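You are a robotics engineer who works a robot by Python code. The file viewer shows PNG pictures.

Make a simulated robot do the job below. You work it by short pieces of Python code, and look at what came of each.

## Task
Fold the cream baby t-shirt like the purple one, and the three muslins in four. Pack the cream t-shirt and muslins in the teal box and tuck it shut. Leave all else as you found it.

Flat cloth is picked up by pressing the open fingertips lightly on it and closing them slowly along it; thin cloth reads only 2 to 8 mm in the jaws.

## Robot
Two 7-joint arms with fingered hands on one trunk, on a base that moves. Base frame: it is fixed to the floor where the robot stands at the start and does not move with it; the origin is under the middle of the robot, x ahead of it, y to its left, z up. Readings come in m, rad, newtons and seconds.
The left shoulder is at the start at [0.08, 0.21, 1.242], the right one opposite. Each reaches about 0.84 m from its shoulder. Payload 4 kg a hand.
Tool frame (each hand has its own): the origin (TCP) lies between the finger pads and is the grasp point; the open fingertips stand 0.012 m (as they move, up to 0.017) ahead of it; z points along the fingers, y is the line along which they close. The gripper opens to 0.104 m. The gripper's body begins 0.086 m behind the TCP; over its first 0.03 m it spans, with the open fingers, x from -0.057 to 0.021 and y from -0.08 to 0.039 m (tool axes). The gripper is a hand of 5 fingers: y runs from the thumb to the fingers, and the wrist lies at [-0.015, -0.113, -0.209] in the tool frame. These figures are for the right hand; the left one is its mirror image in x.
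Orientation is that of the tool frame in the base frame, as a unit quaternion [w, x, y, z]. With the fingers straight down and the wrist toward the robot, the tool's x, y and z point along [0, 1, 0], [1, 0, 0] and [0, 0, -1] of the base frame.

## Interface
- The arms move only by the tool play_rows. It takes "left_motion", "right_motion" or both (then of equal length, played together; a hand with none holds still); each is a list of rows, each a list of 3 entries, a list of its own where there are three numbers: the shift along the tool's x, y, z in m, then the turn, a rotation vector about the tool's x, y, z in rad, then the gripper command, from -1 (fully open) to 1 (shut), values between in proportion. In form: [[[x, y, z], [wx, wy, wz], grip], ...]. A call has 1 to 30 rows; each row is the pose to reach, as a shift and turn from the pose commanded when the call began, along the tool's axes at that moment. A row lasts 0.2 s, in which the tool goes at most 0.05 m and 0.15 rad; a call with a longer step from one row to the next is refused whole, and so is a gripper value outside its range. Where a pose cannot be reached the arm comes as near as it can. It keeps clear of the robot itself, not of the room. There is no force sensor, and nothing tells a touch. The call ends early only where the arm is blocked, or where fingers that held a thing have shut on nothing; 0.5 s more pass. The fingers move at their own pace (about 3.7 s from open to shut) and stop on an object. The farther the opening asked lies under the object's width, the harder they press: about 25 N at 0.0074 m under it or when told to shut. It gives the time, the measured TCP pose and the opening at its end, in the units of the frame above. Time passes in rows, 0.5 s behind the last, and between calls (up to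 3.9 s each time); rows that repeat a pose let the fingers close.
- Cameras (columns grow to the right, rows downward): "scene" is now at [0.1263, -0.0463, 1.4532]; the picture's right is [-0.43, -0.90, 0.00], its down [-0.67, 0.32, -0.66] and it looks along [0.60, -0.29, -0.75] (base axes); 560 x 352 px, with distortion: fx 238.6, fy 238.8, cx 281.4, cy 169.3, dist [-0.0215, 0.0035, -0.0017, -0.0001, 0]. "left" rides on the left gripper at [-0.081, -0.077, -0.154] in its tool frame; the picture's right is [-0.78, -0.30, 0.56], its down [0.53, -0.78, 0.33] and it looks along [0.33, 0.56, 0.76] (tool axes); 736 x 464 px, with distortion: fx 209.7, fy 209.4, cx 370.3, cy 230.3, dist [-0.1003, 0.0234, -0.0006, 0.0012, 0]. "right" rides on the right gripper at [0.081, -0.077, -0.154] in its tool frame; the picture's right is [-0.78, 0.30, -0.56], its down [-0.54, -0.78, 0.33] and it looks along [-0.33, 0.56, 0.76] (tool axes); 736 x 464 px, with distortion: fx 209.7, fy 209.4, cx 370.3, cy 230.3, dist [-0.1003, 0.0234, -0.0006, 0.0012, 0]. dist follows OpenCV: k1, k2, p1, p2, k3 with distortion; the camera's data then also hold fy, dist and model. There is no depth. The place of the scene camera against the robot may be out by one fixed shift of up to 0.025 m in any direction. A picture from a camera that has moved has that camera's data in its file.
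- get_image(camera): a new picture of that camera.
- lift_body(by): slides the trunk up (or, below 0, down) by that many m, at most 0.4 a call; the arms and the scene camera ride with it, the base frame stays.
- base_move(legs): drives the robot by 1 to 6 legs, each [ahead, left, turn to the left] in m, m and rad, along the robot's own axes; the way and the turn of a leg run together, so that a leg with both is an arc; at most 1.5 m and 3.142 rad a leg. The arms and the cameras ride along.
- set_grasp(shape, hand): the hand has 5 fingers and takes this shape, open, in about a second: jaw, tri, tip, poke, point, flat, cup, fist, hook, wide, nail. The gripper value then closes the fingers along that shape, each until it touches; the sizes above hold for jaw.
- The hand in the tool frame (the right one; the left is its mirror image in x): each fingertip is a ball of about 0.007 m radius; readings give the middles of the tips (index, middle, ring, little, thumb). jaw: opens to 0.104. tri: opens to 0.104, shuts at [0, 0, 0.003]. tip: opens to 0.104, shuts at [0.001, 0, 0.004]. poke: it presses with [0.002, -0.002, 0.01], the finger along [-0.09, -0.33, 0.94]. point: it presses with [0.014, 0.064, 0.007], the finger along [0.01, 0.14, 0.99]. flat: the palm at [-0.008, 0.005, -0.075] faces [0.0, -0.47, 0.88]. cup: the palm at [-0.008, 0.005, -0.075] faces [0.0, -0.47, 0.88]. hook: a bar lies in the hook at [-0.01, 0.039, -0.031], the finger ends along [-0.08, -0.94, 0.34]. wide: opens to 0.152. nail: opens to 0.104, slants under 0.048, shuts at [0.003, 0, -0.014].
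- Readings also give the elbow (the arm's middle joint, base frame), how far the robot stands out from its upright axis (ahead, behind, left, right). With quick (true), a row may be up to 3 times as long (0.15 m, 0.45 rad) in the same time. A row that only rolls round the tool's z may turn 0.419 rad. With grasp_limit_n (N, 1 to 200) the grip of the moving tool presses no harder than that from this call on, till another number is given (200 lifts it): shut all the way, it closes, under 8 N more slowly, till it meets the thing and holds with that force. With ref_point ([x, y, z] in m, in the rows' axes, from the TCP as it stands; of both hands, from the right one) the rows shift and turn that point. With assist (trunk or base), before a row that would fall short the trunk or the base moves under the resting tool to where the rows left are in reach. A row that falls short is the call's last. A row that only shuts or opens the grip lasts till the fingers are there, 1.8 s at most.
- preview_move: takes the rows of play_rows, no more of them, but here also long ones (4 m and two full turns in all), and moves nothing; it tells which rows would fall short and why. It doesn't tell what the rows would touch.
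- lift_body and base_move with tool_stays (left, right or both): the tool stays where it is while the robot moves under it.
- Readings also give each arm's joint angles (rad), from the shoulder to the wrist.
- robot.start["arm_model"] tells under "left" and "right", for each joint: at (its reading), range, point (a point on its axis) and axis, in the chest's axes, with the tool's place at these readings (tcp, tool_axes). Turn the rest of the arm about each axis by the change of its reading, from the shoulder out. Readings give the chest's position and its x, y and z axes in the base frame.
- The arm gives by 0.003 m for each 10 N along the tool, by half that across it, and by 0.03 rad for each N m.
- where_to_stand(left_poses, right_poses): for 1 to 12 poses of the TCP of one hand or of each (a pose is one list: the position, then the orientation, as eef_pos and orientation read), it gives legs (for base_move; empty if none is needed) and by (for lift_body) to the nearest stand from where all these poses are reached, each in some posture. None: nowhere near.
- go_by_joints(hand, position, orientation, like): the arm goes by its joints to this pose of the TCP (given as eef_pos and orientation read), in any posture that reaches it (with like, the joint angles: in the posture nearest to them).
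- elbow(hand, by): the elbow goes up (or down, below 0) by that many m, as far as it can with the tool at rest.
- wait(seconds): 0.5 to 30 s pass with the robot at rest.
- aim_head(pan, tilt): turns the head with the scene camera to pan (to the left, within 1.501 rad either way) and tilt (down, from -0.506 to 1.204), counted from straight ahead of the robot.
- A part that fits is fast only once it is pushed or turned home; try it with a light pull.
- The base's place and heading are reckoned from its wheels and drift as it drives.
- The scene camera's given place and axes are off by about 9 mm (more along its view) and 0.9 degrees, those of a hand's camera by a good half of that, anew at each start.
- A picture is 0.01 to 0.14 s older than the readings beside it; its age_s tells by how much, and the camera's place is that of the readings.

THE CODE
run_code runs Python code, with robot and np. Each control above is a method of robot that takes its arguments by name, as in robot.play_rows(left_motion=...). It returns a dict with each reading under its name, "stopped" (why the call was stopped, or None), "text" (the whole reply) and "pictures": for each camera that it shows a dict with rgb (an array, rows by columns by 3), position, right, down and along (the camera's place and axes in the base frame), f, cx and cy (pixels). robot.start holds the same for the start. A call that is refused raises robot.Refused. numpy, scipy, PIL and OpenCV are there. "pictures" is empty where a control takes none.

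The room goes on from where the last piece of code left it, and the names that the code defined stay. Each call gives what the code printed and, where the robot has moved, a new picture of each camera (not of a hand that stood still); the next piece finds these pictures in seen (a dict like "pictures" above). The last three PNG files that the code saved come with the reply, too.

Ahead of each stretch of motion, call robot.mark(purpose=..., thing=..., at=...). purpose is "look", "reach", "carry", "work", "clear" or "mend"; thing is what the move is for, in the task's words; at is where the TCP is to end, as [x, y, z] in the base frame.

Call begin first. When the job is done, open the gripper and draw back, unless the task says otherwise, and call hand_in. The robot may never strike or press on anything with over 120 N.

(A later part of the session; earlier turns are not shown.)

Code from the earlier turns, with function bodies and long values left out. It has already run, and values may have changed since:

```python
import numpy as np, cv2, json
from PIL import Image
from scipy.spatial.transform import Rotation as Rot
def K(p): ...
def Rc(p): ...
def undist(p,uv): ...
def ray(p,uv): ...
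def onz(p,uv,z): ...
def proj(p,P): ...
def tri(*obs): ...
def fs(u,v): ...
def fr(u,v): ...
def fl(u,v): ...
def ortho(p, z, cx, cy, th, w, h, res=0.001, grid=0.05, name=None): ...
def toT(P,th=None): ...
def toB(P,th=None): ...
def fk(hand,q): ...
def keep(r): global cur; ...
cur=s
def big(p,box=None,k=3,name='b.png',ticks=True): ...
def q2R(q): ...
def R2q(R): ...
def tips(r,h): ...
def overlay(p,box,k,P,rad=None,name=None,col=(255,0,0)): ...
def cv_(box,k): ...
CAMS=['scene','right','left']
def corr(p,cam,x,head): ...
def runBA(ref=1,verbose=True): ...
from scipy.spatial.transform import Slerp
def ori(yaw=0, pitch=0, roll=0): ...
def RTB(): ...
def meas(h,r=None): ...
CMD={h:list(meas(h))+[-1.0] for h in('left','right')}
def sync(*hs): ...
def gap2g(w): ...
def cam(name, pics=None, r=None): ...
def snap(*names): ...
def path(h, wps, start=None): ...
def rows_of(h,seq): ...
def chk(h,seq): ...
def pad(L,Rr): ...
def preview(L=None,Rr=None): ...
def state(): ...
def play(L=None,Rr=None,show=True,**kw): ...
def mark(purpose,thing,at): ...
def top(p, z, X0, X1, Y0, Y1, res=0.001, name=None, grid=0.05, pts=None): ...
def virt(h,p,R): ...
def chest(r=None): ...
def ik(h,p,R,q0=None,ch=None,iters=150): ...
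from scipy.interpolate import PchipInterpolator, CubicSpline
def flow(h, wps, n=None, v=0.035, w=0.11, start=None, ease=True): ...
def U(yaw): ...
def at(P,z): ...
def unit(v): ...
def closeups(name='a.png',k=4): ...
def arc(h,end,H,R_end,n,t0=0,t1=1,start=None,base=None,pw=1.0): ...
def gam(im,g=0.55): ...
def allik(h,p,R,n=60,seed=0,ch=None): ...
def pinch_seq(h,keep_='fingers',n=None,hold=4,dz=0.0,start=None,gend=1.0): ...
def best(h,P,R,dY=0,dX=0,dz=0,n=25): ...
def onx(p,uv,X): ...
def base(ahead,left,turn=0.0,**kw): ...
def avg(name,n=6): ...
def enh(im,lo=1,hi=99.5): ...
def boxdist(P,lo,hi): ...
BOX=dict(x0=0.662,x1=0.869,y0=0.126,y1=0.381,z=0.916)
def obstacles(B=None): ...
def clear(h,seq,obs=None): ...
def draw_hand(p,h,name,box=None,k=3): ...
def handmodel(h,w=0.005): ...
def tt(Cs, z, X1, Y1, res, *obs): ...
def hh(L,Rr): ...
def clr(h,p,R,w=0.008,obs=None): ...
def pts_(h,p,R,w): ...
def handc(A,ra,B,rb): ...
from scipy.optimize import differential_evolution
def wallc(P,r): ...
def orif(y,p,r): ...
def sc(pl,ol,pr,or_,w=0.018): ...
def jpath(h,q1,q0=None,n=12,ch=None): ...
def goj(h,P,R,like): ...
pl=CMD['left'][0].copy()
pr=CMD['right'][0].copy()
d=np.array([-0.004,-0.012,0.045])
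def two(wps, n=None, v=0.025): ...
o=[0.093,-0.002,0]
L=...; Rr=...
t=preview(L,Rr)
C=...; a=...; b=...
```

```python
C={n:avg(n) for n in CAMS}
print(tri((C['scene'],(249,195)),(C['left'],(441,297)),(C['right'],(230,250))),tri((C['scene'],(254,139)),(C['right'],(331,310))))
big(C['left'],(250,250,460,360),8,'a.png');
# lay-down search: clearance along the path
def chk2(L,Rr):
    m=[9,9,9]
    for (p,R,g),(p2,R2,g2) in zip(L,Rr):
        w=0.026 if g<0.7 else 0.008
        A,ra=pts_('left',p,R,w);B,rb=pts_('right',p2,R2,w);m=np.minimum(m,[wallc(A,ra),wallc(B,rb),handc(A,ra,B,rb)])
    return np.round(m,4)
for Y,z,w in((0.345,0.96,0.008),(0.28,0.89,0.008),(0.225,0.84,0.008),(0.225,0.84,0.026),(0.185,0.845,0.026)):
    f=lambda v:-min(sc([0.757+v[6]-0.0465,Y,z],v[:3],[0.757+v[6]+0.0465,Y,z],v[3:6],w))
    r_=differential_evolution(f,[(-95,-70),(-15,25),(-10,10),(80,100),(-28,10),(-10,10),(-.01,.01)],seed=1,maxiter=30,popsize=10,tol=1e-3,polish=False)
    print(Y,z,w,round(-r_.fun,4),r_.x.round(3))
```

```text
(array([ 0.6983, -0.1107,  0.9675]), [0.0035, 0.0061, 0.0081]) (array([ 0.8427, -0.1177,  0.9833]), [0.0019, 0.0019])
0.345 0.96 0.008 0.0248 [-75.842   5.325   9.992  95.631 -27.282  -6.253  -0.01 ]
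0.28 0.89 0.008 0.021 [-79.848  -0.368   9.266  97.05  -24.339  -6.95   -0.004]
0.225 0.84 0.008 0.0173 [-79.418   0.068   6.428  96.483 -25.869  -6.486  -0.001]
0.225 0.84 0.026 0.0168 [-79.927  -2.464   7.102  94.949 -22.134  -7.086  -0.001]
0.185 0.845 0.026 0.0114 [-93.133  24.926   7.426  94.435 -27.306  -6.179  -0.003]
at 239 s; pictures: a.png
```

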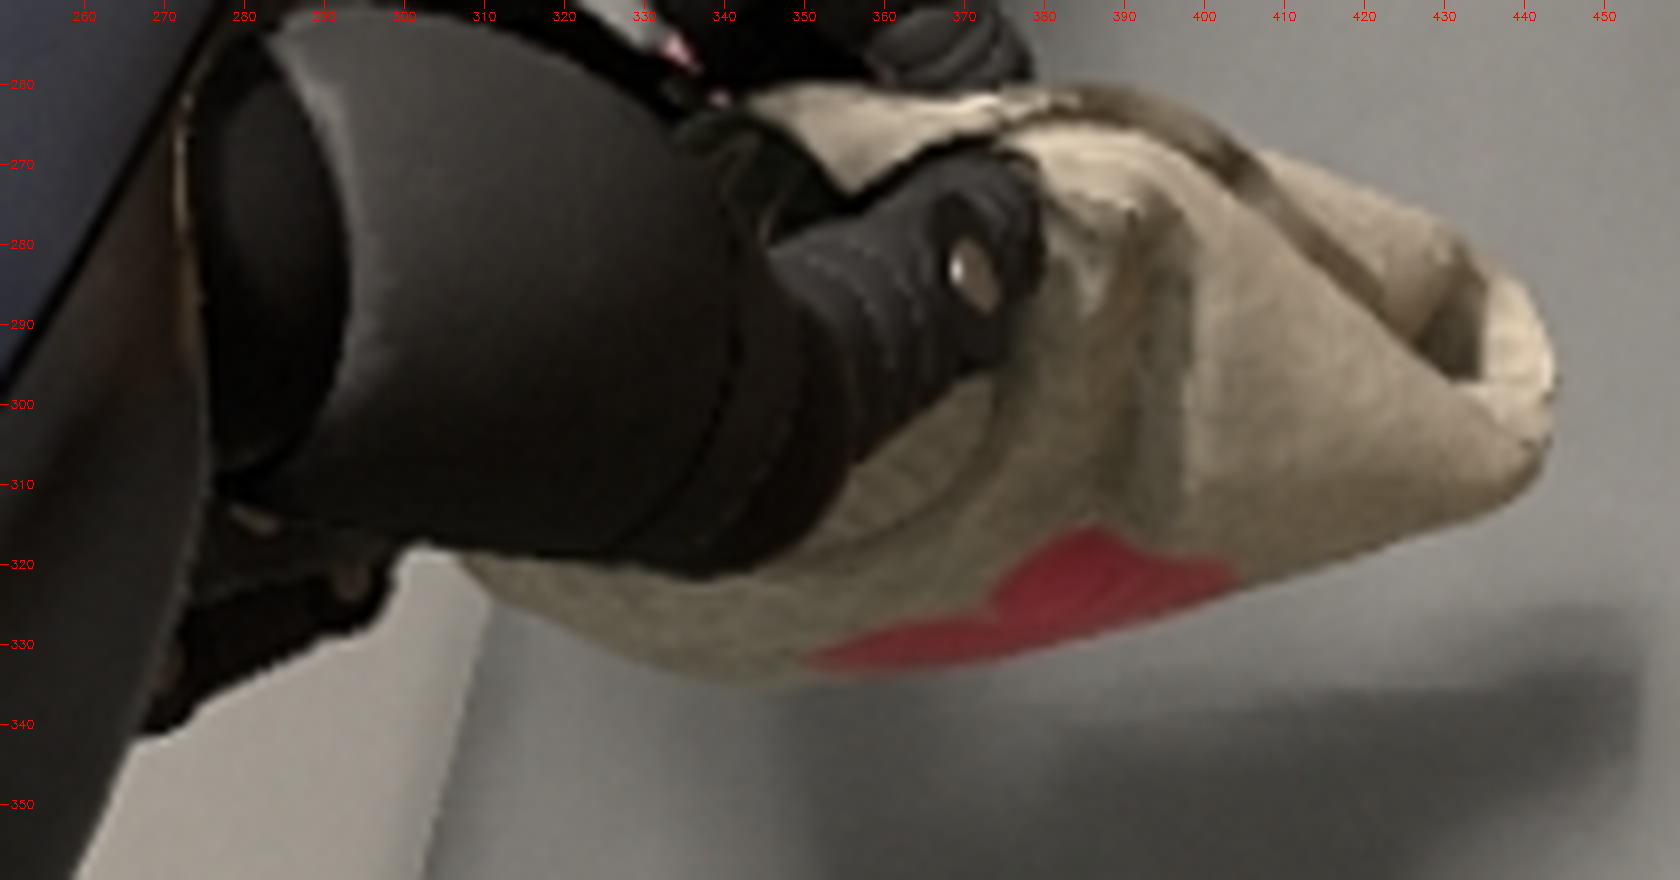

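```python
sh=lambda s,d:[(p+d,R,g) for p,R,g in s]
for dy in(0.1,0.2,0.29): print(chk2(sh([CMD['left']],np.array([-0.02*dy/0.29,dy,0])),sh([CMD['right']],np.array([-0.02*dy/0.29,dy,0]))))
base(-0.02,0.29)
C={n:avg(n) for n in CAMS}
B=BOX;BOXP=np.array([[B['x0'],B['y0'],.916],[B['x1'],B['y0'],.916],[B['x1'],B['y1'],.916],[B['x0'],B['y1'],.916],[B['x0'],B['y0'],.801],[B['x0'],B['y1'],.801],[.865,.137,.804],[.865,.371,.804],[.665,.137,.804],[.665,.371,.804]])
overlay(C['scene'],(100,20,420,300),4,BOXP,name='a.png');overlay(C['left'],(250,150,600,464),3,BOXP,name='b.png');overlay(C['right'],(150,100,550,464),3,BOXP,name='c.png');
```

```text
[0.1133 0.0251 0.0122]
[0.1115 0.025  0.0122]
[0.1176 0.0313 0.0122]
left T [0.6901 0.2245 1.1   ] err mm [0. 0. 0.] rot [0. 0. 0.] gap 0.0096 q [0.813, 0.627, -0.546, 2.119, 1.574, -1.833, -0.529] elb [0.53 0.45 0.99]
right T [0.7825 0.2236 1.0994] err mm [0. 0. 0.] rot [0. 0. 0.] gap 0.0056 q [0.04, 1.696, -1.412, 1.3, 1.733, -1.325, -0.353] elb [ 0.71 -0.13  1.28]
t 241.4 chest [0.3412 0.1136 1.2415]
[0.3558, -0.0244, -0.397]
at 242 s; pictures: scene, right, left, a.png, b.png, c.png
```

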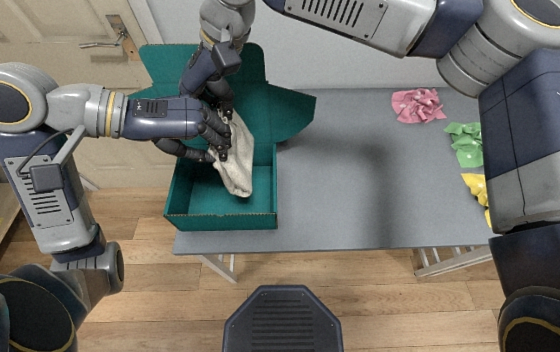

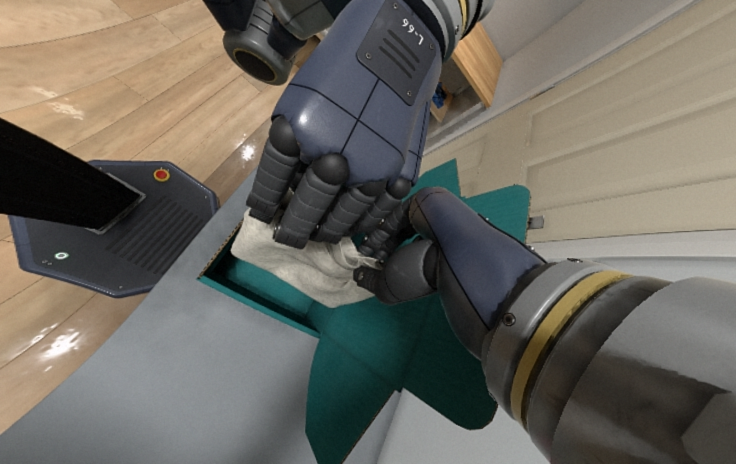

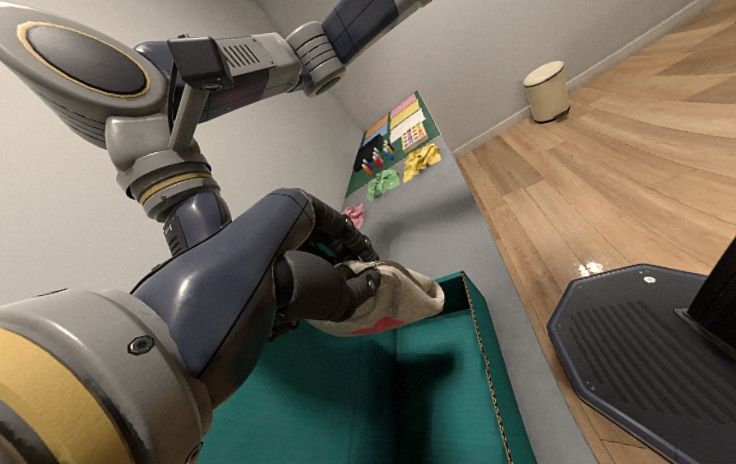

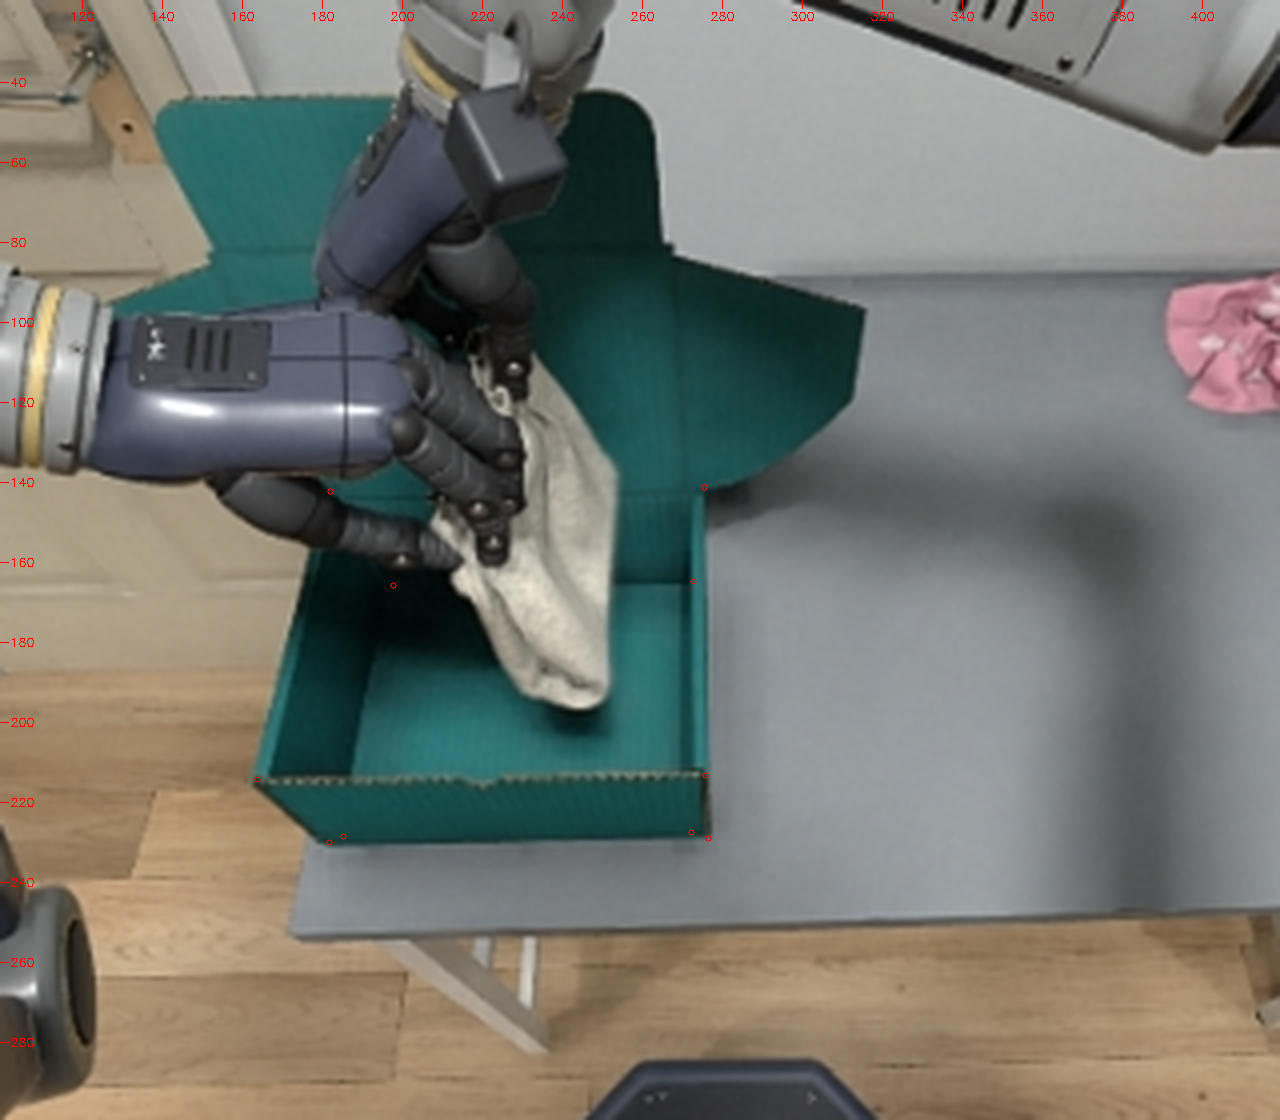

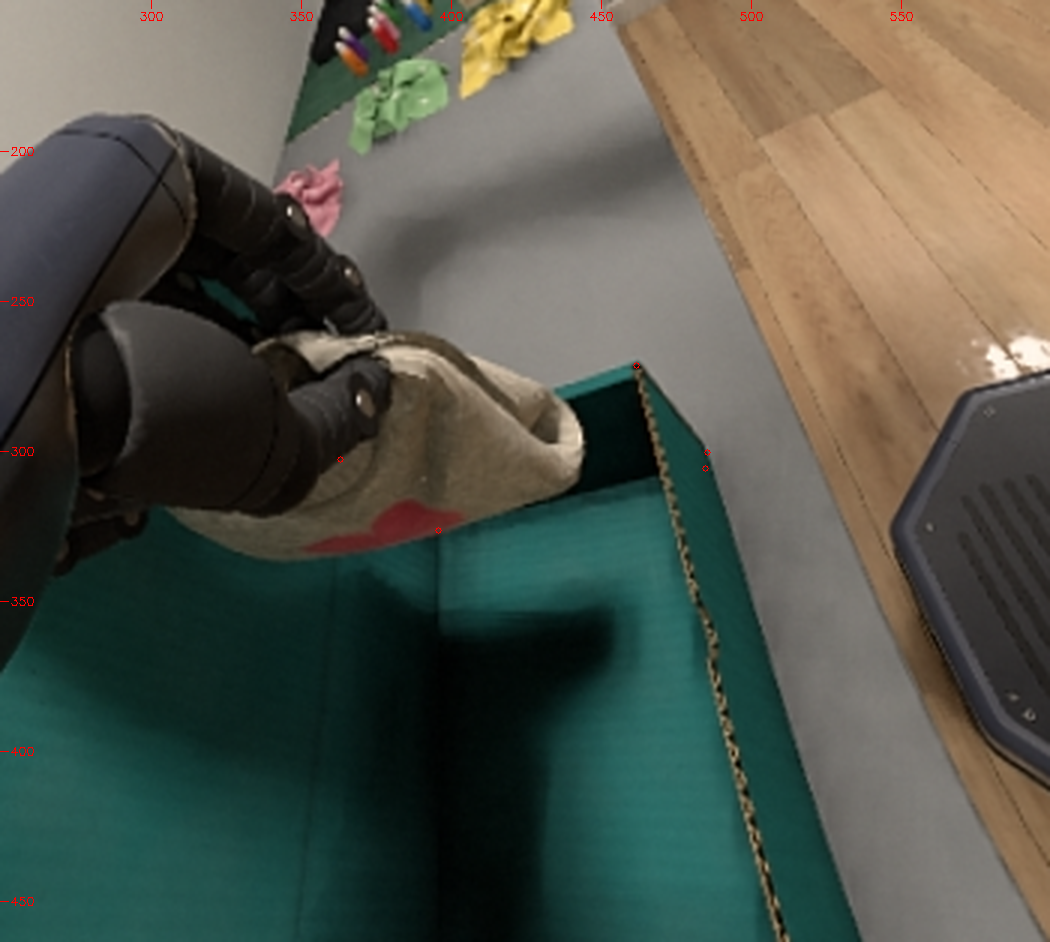

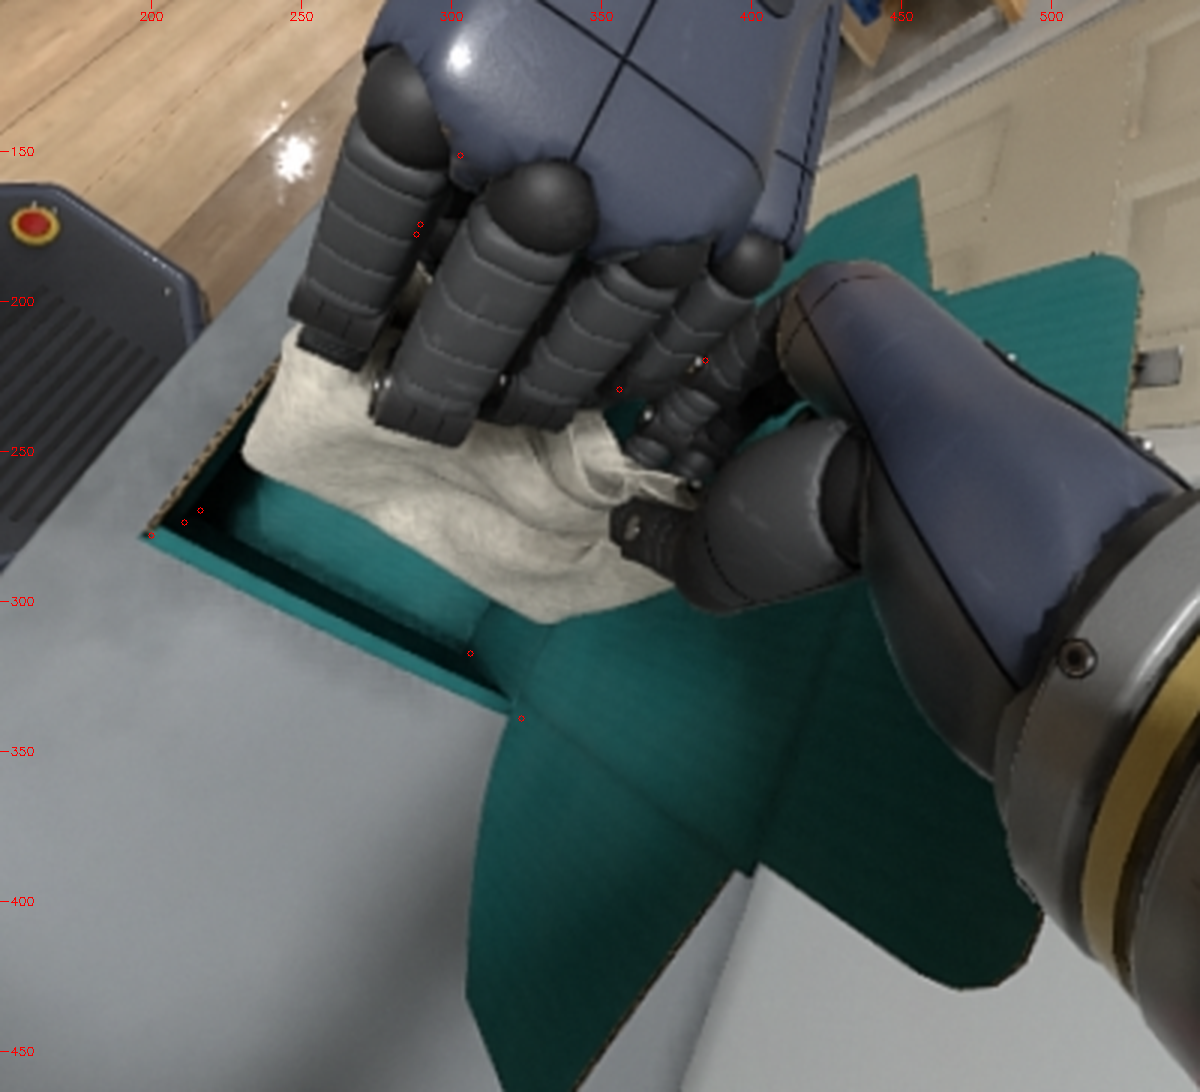

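```python
BOX.update(x0=.660,x1=.867,y0=.126,y1=.384)
OB=[(np.array(lo),np.array(hi)) for lo,hi in obstacles().values()];LO=np.array([o_[0] for o_ in OB]);HI=np.array([o_[1] for o_ in OB])
o=[0.094,0,0]
L,Rr=two([([0.748,0.315,1.055],o,(-77,18,3),(92,-9,-6)),([0.752,0.358,0.99],o,(-77,11,5),(93,-6,-7)),([0.752,0.360,0.952],o,(-77,8,5),(93,-6,-7))])
t=preview(L,Rr);print(chk2(L,Rr))
if 'every row is in reach' in t and min(chk2(L,Rr))>0.007:
    mark('carry','folded cream t-shirt into the teal box',L[-1][0]);play(L,Rr);C={n:avg(n) for n in CAMS}
    a=gam(big(C['left'],(280,170,520,420),4,None));b=gam(big(C['right'],(200,170,440,420),4,None));Image.fromarray(np.hstack([a,b])).save('a.png')
    big(C['scene'],(120,90,290,250),6,'b.png')
```

```text
left max step [0.028 0.043] rows 10
right max step [0.028 0.02 ] rows 10
every row is in reach
left fingertips at the last pose, as now bent (base frame): [[0.781, 0.055, 0.95], [0.799, 0.052, 0.952], [0.815, 0.053, 0.955], [0.829, 0.051, 0.969], [0.79, 0.07, 0.951]]
right fingertips at the last pose, as now bent (base frame): [[0.874, 0.039, 0.946], [0.89, 0.034, 0.948], [0.903, 0.023, 0.955], [0.917, 0.021, 0.969], [0.873, 0.02, 0.951]]
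[0.0244 0.0152 0.0122]
left T [0.7052 0.3598 0.952 ] err mm [ 0.2 -0.2  0. ] rot [ 0.001 -0.004  0.006] gap 0.0096 q [1.515, 0.602, -1.166, 1.892, 1.408, -1.759, -1.182] elb [0.41 0.48 0.99]
right T [0.7997 0.3589 0.9528] err mm [ 0.7 -1.1  0.8] rot [ 0.002 -0.004 -0.002] gap 0.0056 q [-0.342, 1.405, -1.517, 0.873, 1.55, -0.969, -0.515] elb [ 0.7  -0.02  1.19]
t 245.4 chest [0.3411 0.1136 1.2413]
at 246 s; pictures: scene, right, left, a.png, b.png
```

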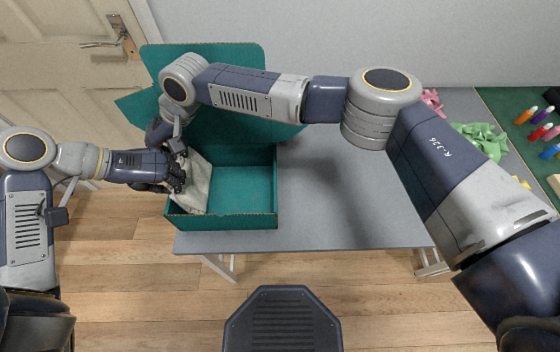

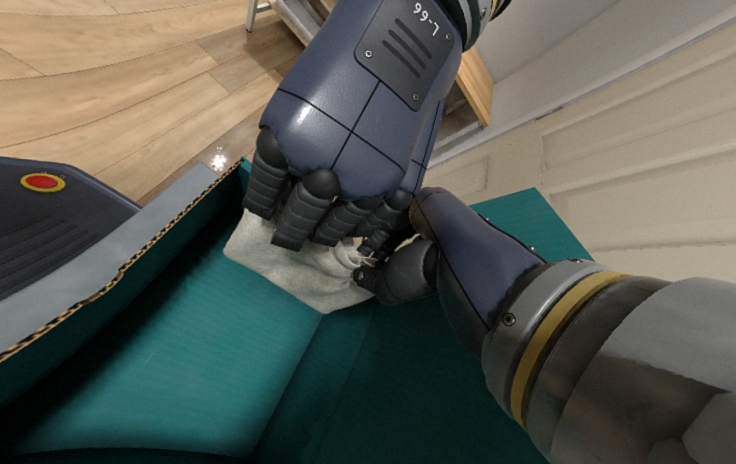

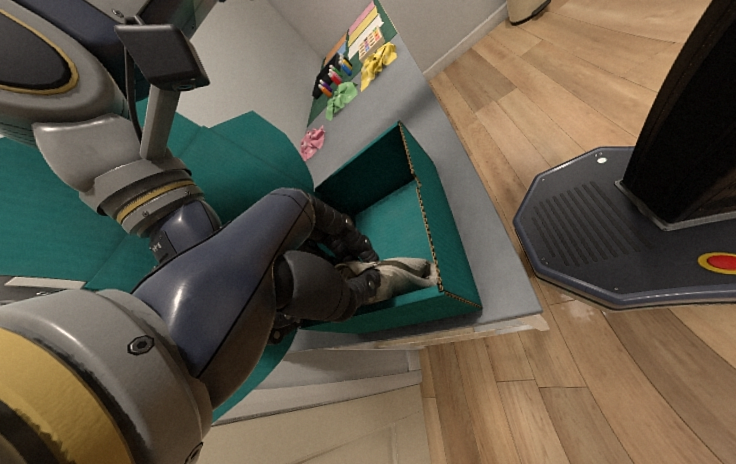

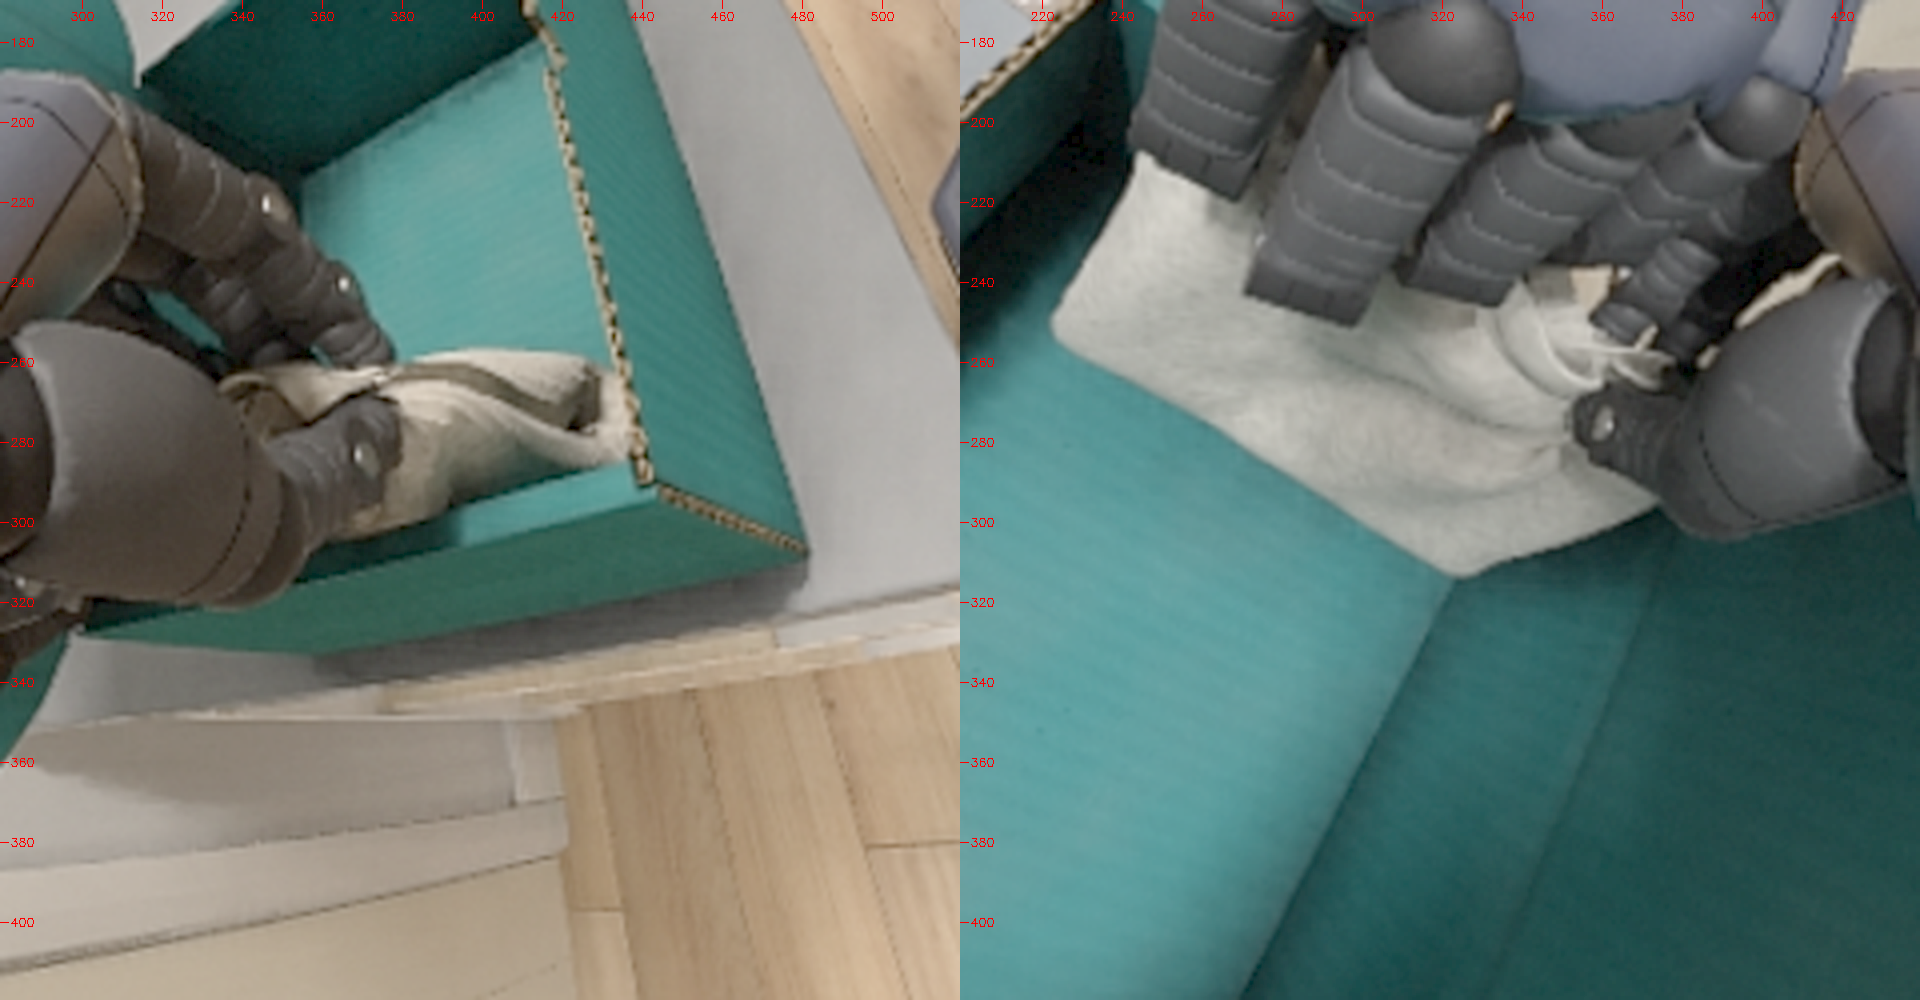

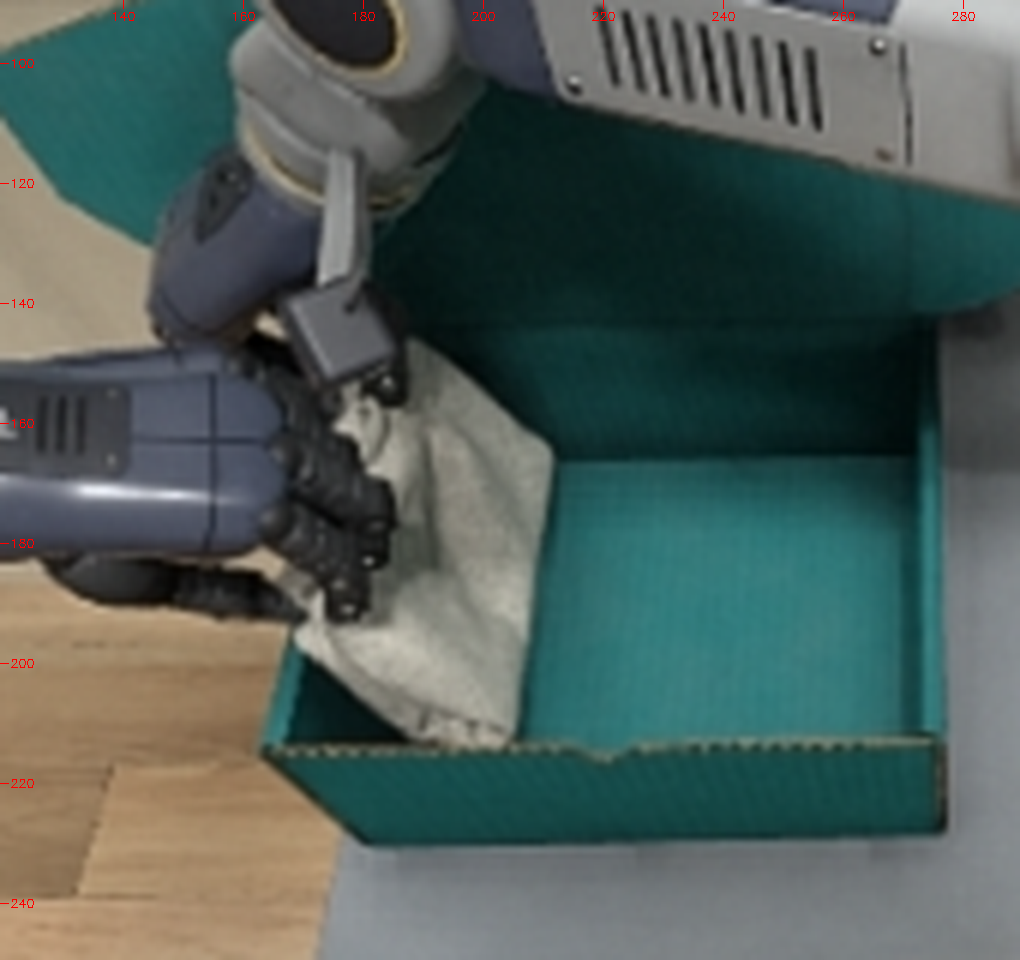

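```python
print(tri((C['scene'],(205,212)),(C['right'],(223,251))),tri((C['scene'],(211.5,165)),(C['right'],(324,313))))
L,Rr=two([([0.752,0.352,0.935],o,(-77,6,5),(93,-7,-7)),([0.752,0.315,0.925],o,(-78,2,6),(94,-10,-7)),([0.752,0.272,0.895],o,(-79,-3,7),(95,-14,-7)),([0.752,0.240,0.862],o,(-79,-5,7),(95,-16,-7))],v=0.016)
t=preview(L,Rr);print(chk2(L,Rr))
```

```text
(array([0.6961, 0.3139, 0.8417]), [0.0006, 0.0006]) (array([0.8359, 0.314 , 0.8504]), [0.0009, 0.0009])
left max step [0.018 0.031] rows 11
right max step [0.018 0.024] rows 11
every row is in reach
left fingertips at the last pose, as now bent (base frame): [[0.736, -0.055, 0.858], [0.753, -0.059, 0.86], [0.769, -0.059, 0.864], [0.782, -0.065, 0.878], [0.745, -0.04, 0.862]]
right fingertips at the last pose, as now bent (base frame): [[0.828, -0.073, 0.855], [0.844, -0.077, 0.857], [0.858, -0.087, 0.864], [0.873, -0.086, 0.877], [0.828, -0.091, 0.862]]
[0.0108 0.0104 0.0123]
at 246 s; pictures: scene
```

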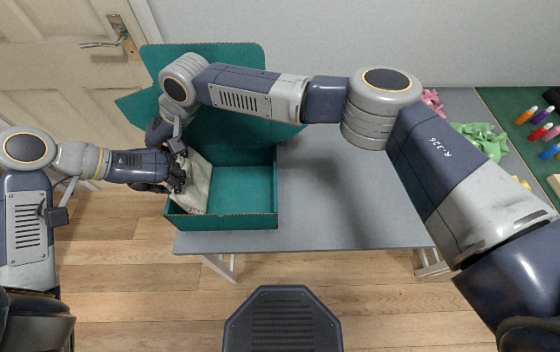

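```python
L,Rr=two([([0.752,0.358,0.938],o,(-77,-6,5),(93,8,-7)),([0.752,0.335,0.930],o,(-78,-12,6),(94,12,-7)),([0.752,0.295,0.918],o,(-79,-13,7),(95,10,-7)),([0.752,0.268,0.898],o,(-79,-13,7),(95,6,-7))],n=10)
t=preview(L,Rr);print(chk2(L,Rr))
if 'every row is in reach' in t and min(chk2(L,Rr))>0.007:
    play(L,Rr);C={n:avg(n) for n in CAMS}
    a=gam(big(C['left'],(280,170,520,420),4,None));b=gam(big(C['right'],(200,170,440,420),4,None));Image.fromarray(np.hstack([a,b])).save('a.png')
    big(C['scene'],(120,90,290,250),6,'b.png')
```

```text
left max step [0.014 0.133] rows 10
right max step [0.014 0.133] rows 10
every row is in reach
left fingertips at the last pose, as now bent (base frame): [[0.747, -0.028, 0.892], [0.764, -0.033, 0.894], [0.78, -0.033, 0.899], [0.792, -0.041, 0.913], [0.755, -0.015, 0.899]]
right fingertips at the last pose, as now bent (base frame): [[0.839, -0.045, 0.895], [0.855, -0.05, 0.897], [0.868, -0.062, 0.902], [0.881, -0.066, 0.916], [0.839, -0.065, 0.895]]
[0.0123 0.0088 0.0095]
left T [0.705  0.2673 0.898 ] err mm [ 0.  -0.7  0. ] rot [ 0.003 -0.002 -0.001] gap 0.0096 q [1.197, 0.579, -1.473, 2.026, 0.873, -1.628, -0.806] elb [0.46 0.48 0.99]
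right T [0.7994 0.2661 0.8985] err mm [ 0.4 -1.9  0.5] rot [-0.001  0.002  0.003] gap 0.0053 q [0.099, 1.171, -1.557, 1.225, 1.56, -0.763, -0.731] elb [ 0.69 -0.15  1.12]
t 248.2 chest [0.3413 0.1125 1.2414]
at 249 s; pictures: scene, right, left, a.png, b.png
```

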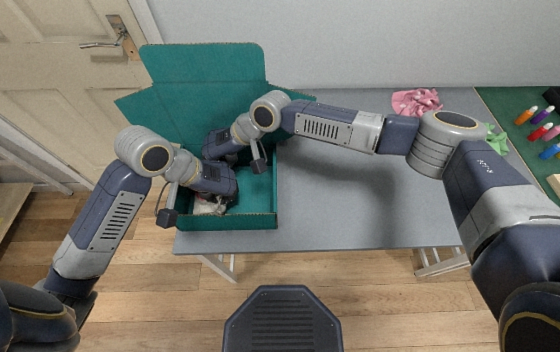

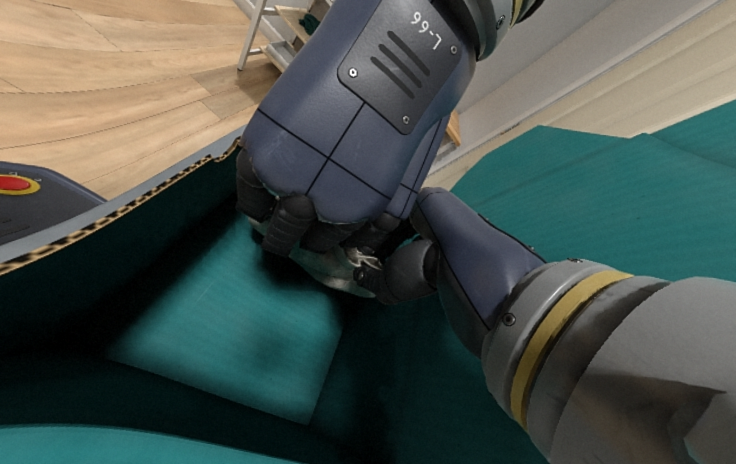

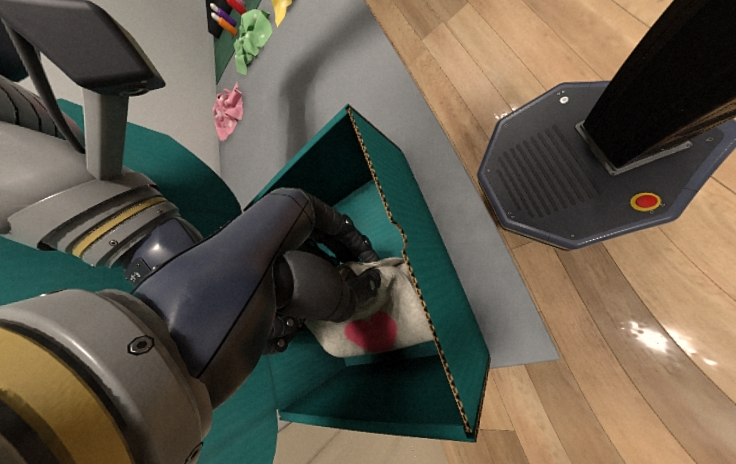

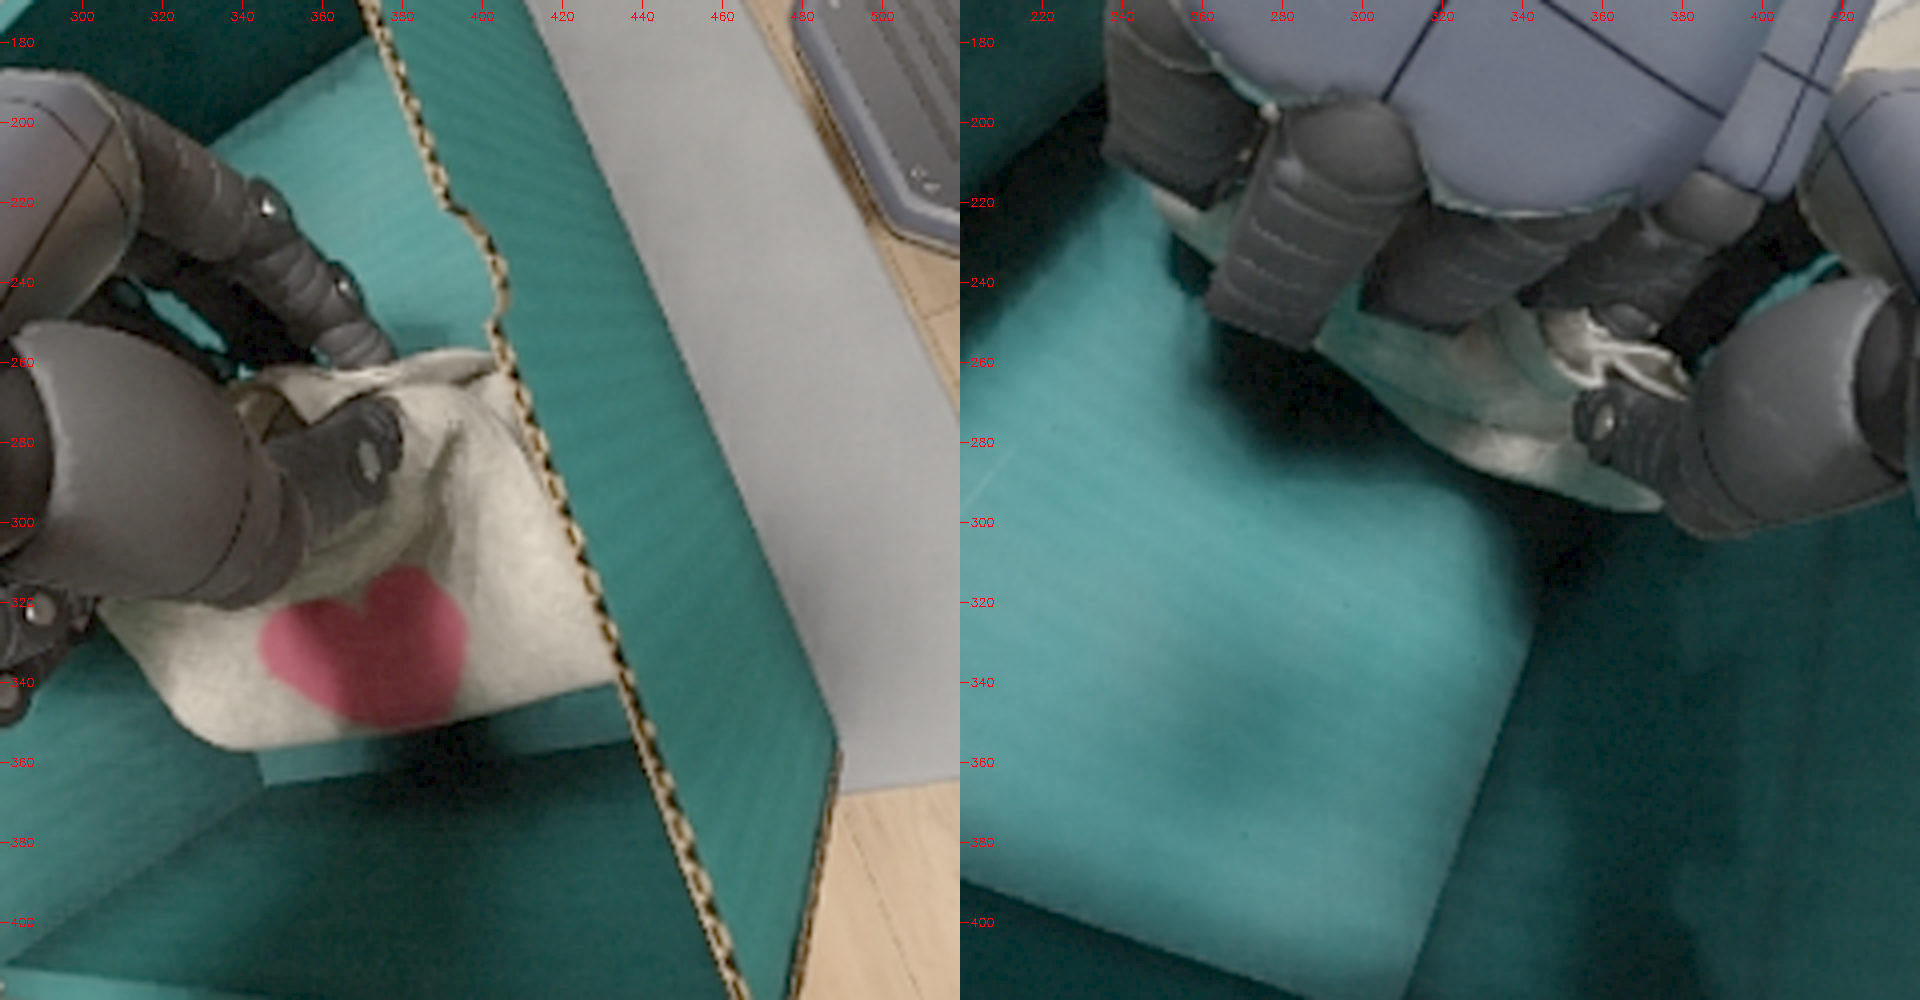

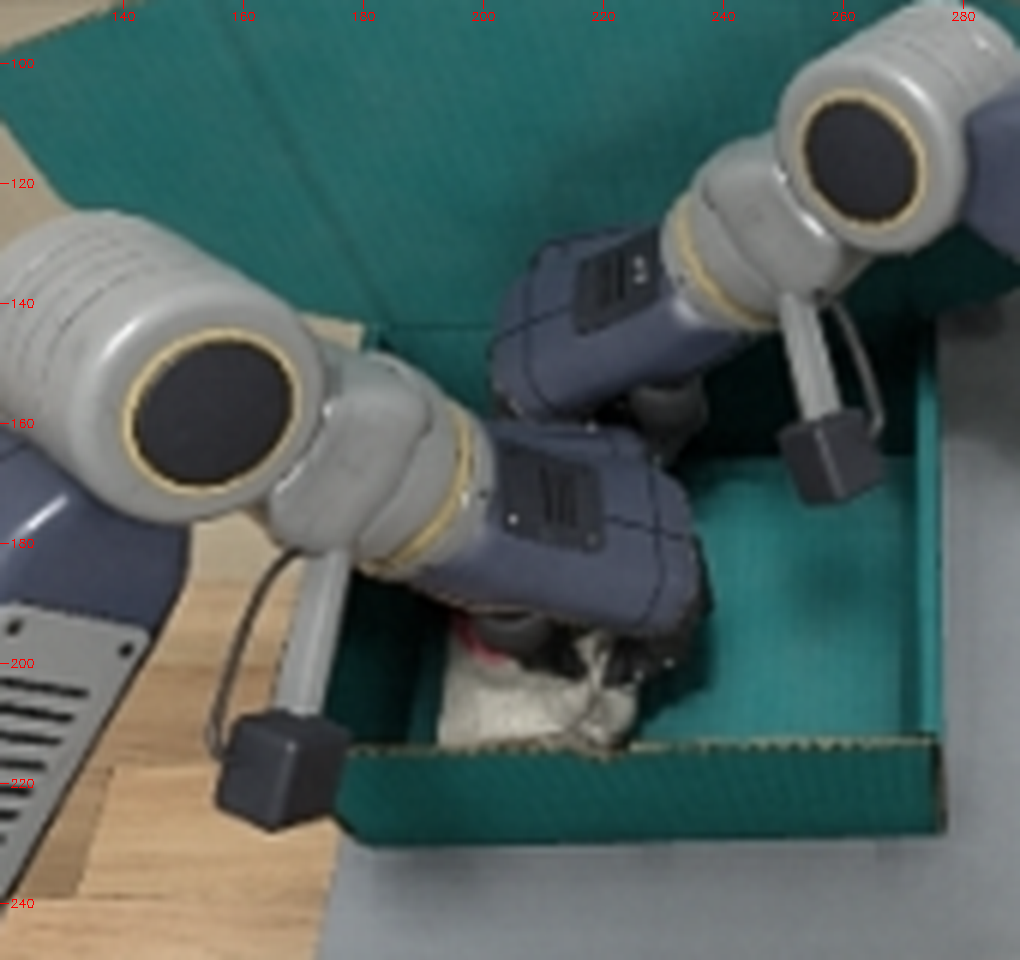

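```python
print(onz(C['scene'],(193,205),0.825),onz(C['left'],(433,340),0.825),onz(C['left'],(340,357),0.825))
L,Rr=two([([0.752,0.244,0.868],o,(-79,-10,7),(95,0,-7)),([0.752,0.226,0.840],o,(-79,-4,7),(95,-8,-7))],n=6)
t=preview(L,Rr);print(chk2(L,Rr))
if 'every row is in reach' in t and min(chk2(L,Rr))>0.007:
    play(L,Rr);C={n:avg(n) for n in CAMS}
    a=gam(big(C['left'],(280,170,520,420),4,None));b=gam(big(C['right'],(200,170,440,420),4,None));Image.fromarray(np.hstack([a,b])).save('a.png')
    big(C['scene'],(120,90,290,250),6,'b.png')
```

```text
[0.7239 0.3545 0.825 ] [0.7024 0.3508 0.825 ] [0.8442 0.3547 0.825 ]
left max step [0.014 0.041] rows 6
right max step [0.014 0.056] rows 6
every row is in reach
left fingertips at the last pose, as now bent (base frame): [[0.731, -0.068, 0.836], [0.747, -0.072, 0.838], [0.764, -0.072, 0.842], [0.776, -0.077, 0.857], [0.74, -0.052, 0.84]]
right fingertips at the last pose, as now bent (base frame): [[0.823, -0.085, 0.834], [0.839, -0.089, 0.836], [0.853, -0.1, 0.843], [0.867, -0.101, 0.856], [0.823, -0.104, 0.839]]
[0.0158 0.0103 0.0141]
left T [0.7057 0.2253 0.8406] err mm [ 0.7 -0.7  0.6] rot [ 0.002 -0.005 -0.001] gap 0.0096 q [1.436, 0.415, -1.737, 1.911, 0.826, -1.388, -0.977] elb [0.42 0.45 0.97]
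right T [0.7993 0.2246 0.8411] err mm [ 0.3 -1.4  1.1] rot [-0.    -0.001  0.   ] gap 0.005 q [0.052, 1.194, -1.686, 1.161, 1.457, -0.833, -0.642] elb [ 0.69 -0.14  1.13]
t 250.1 chest [0.3411 0.1126 1.2413]
at 250 s; pictures: scene, right, left, a.png, b.png
```

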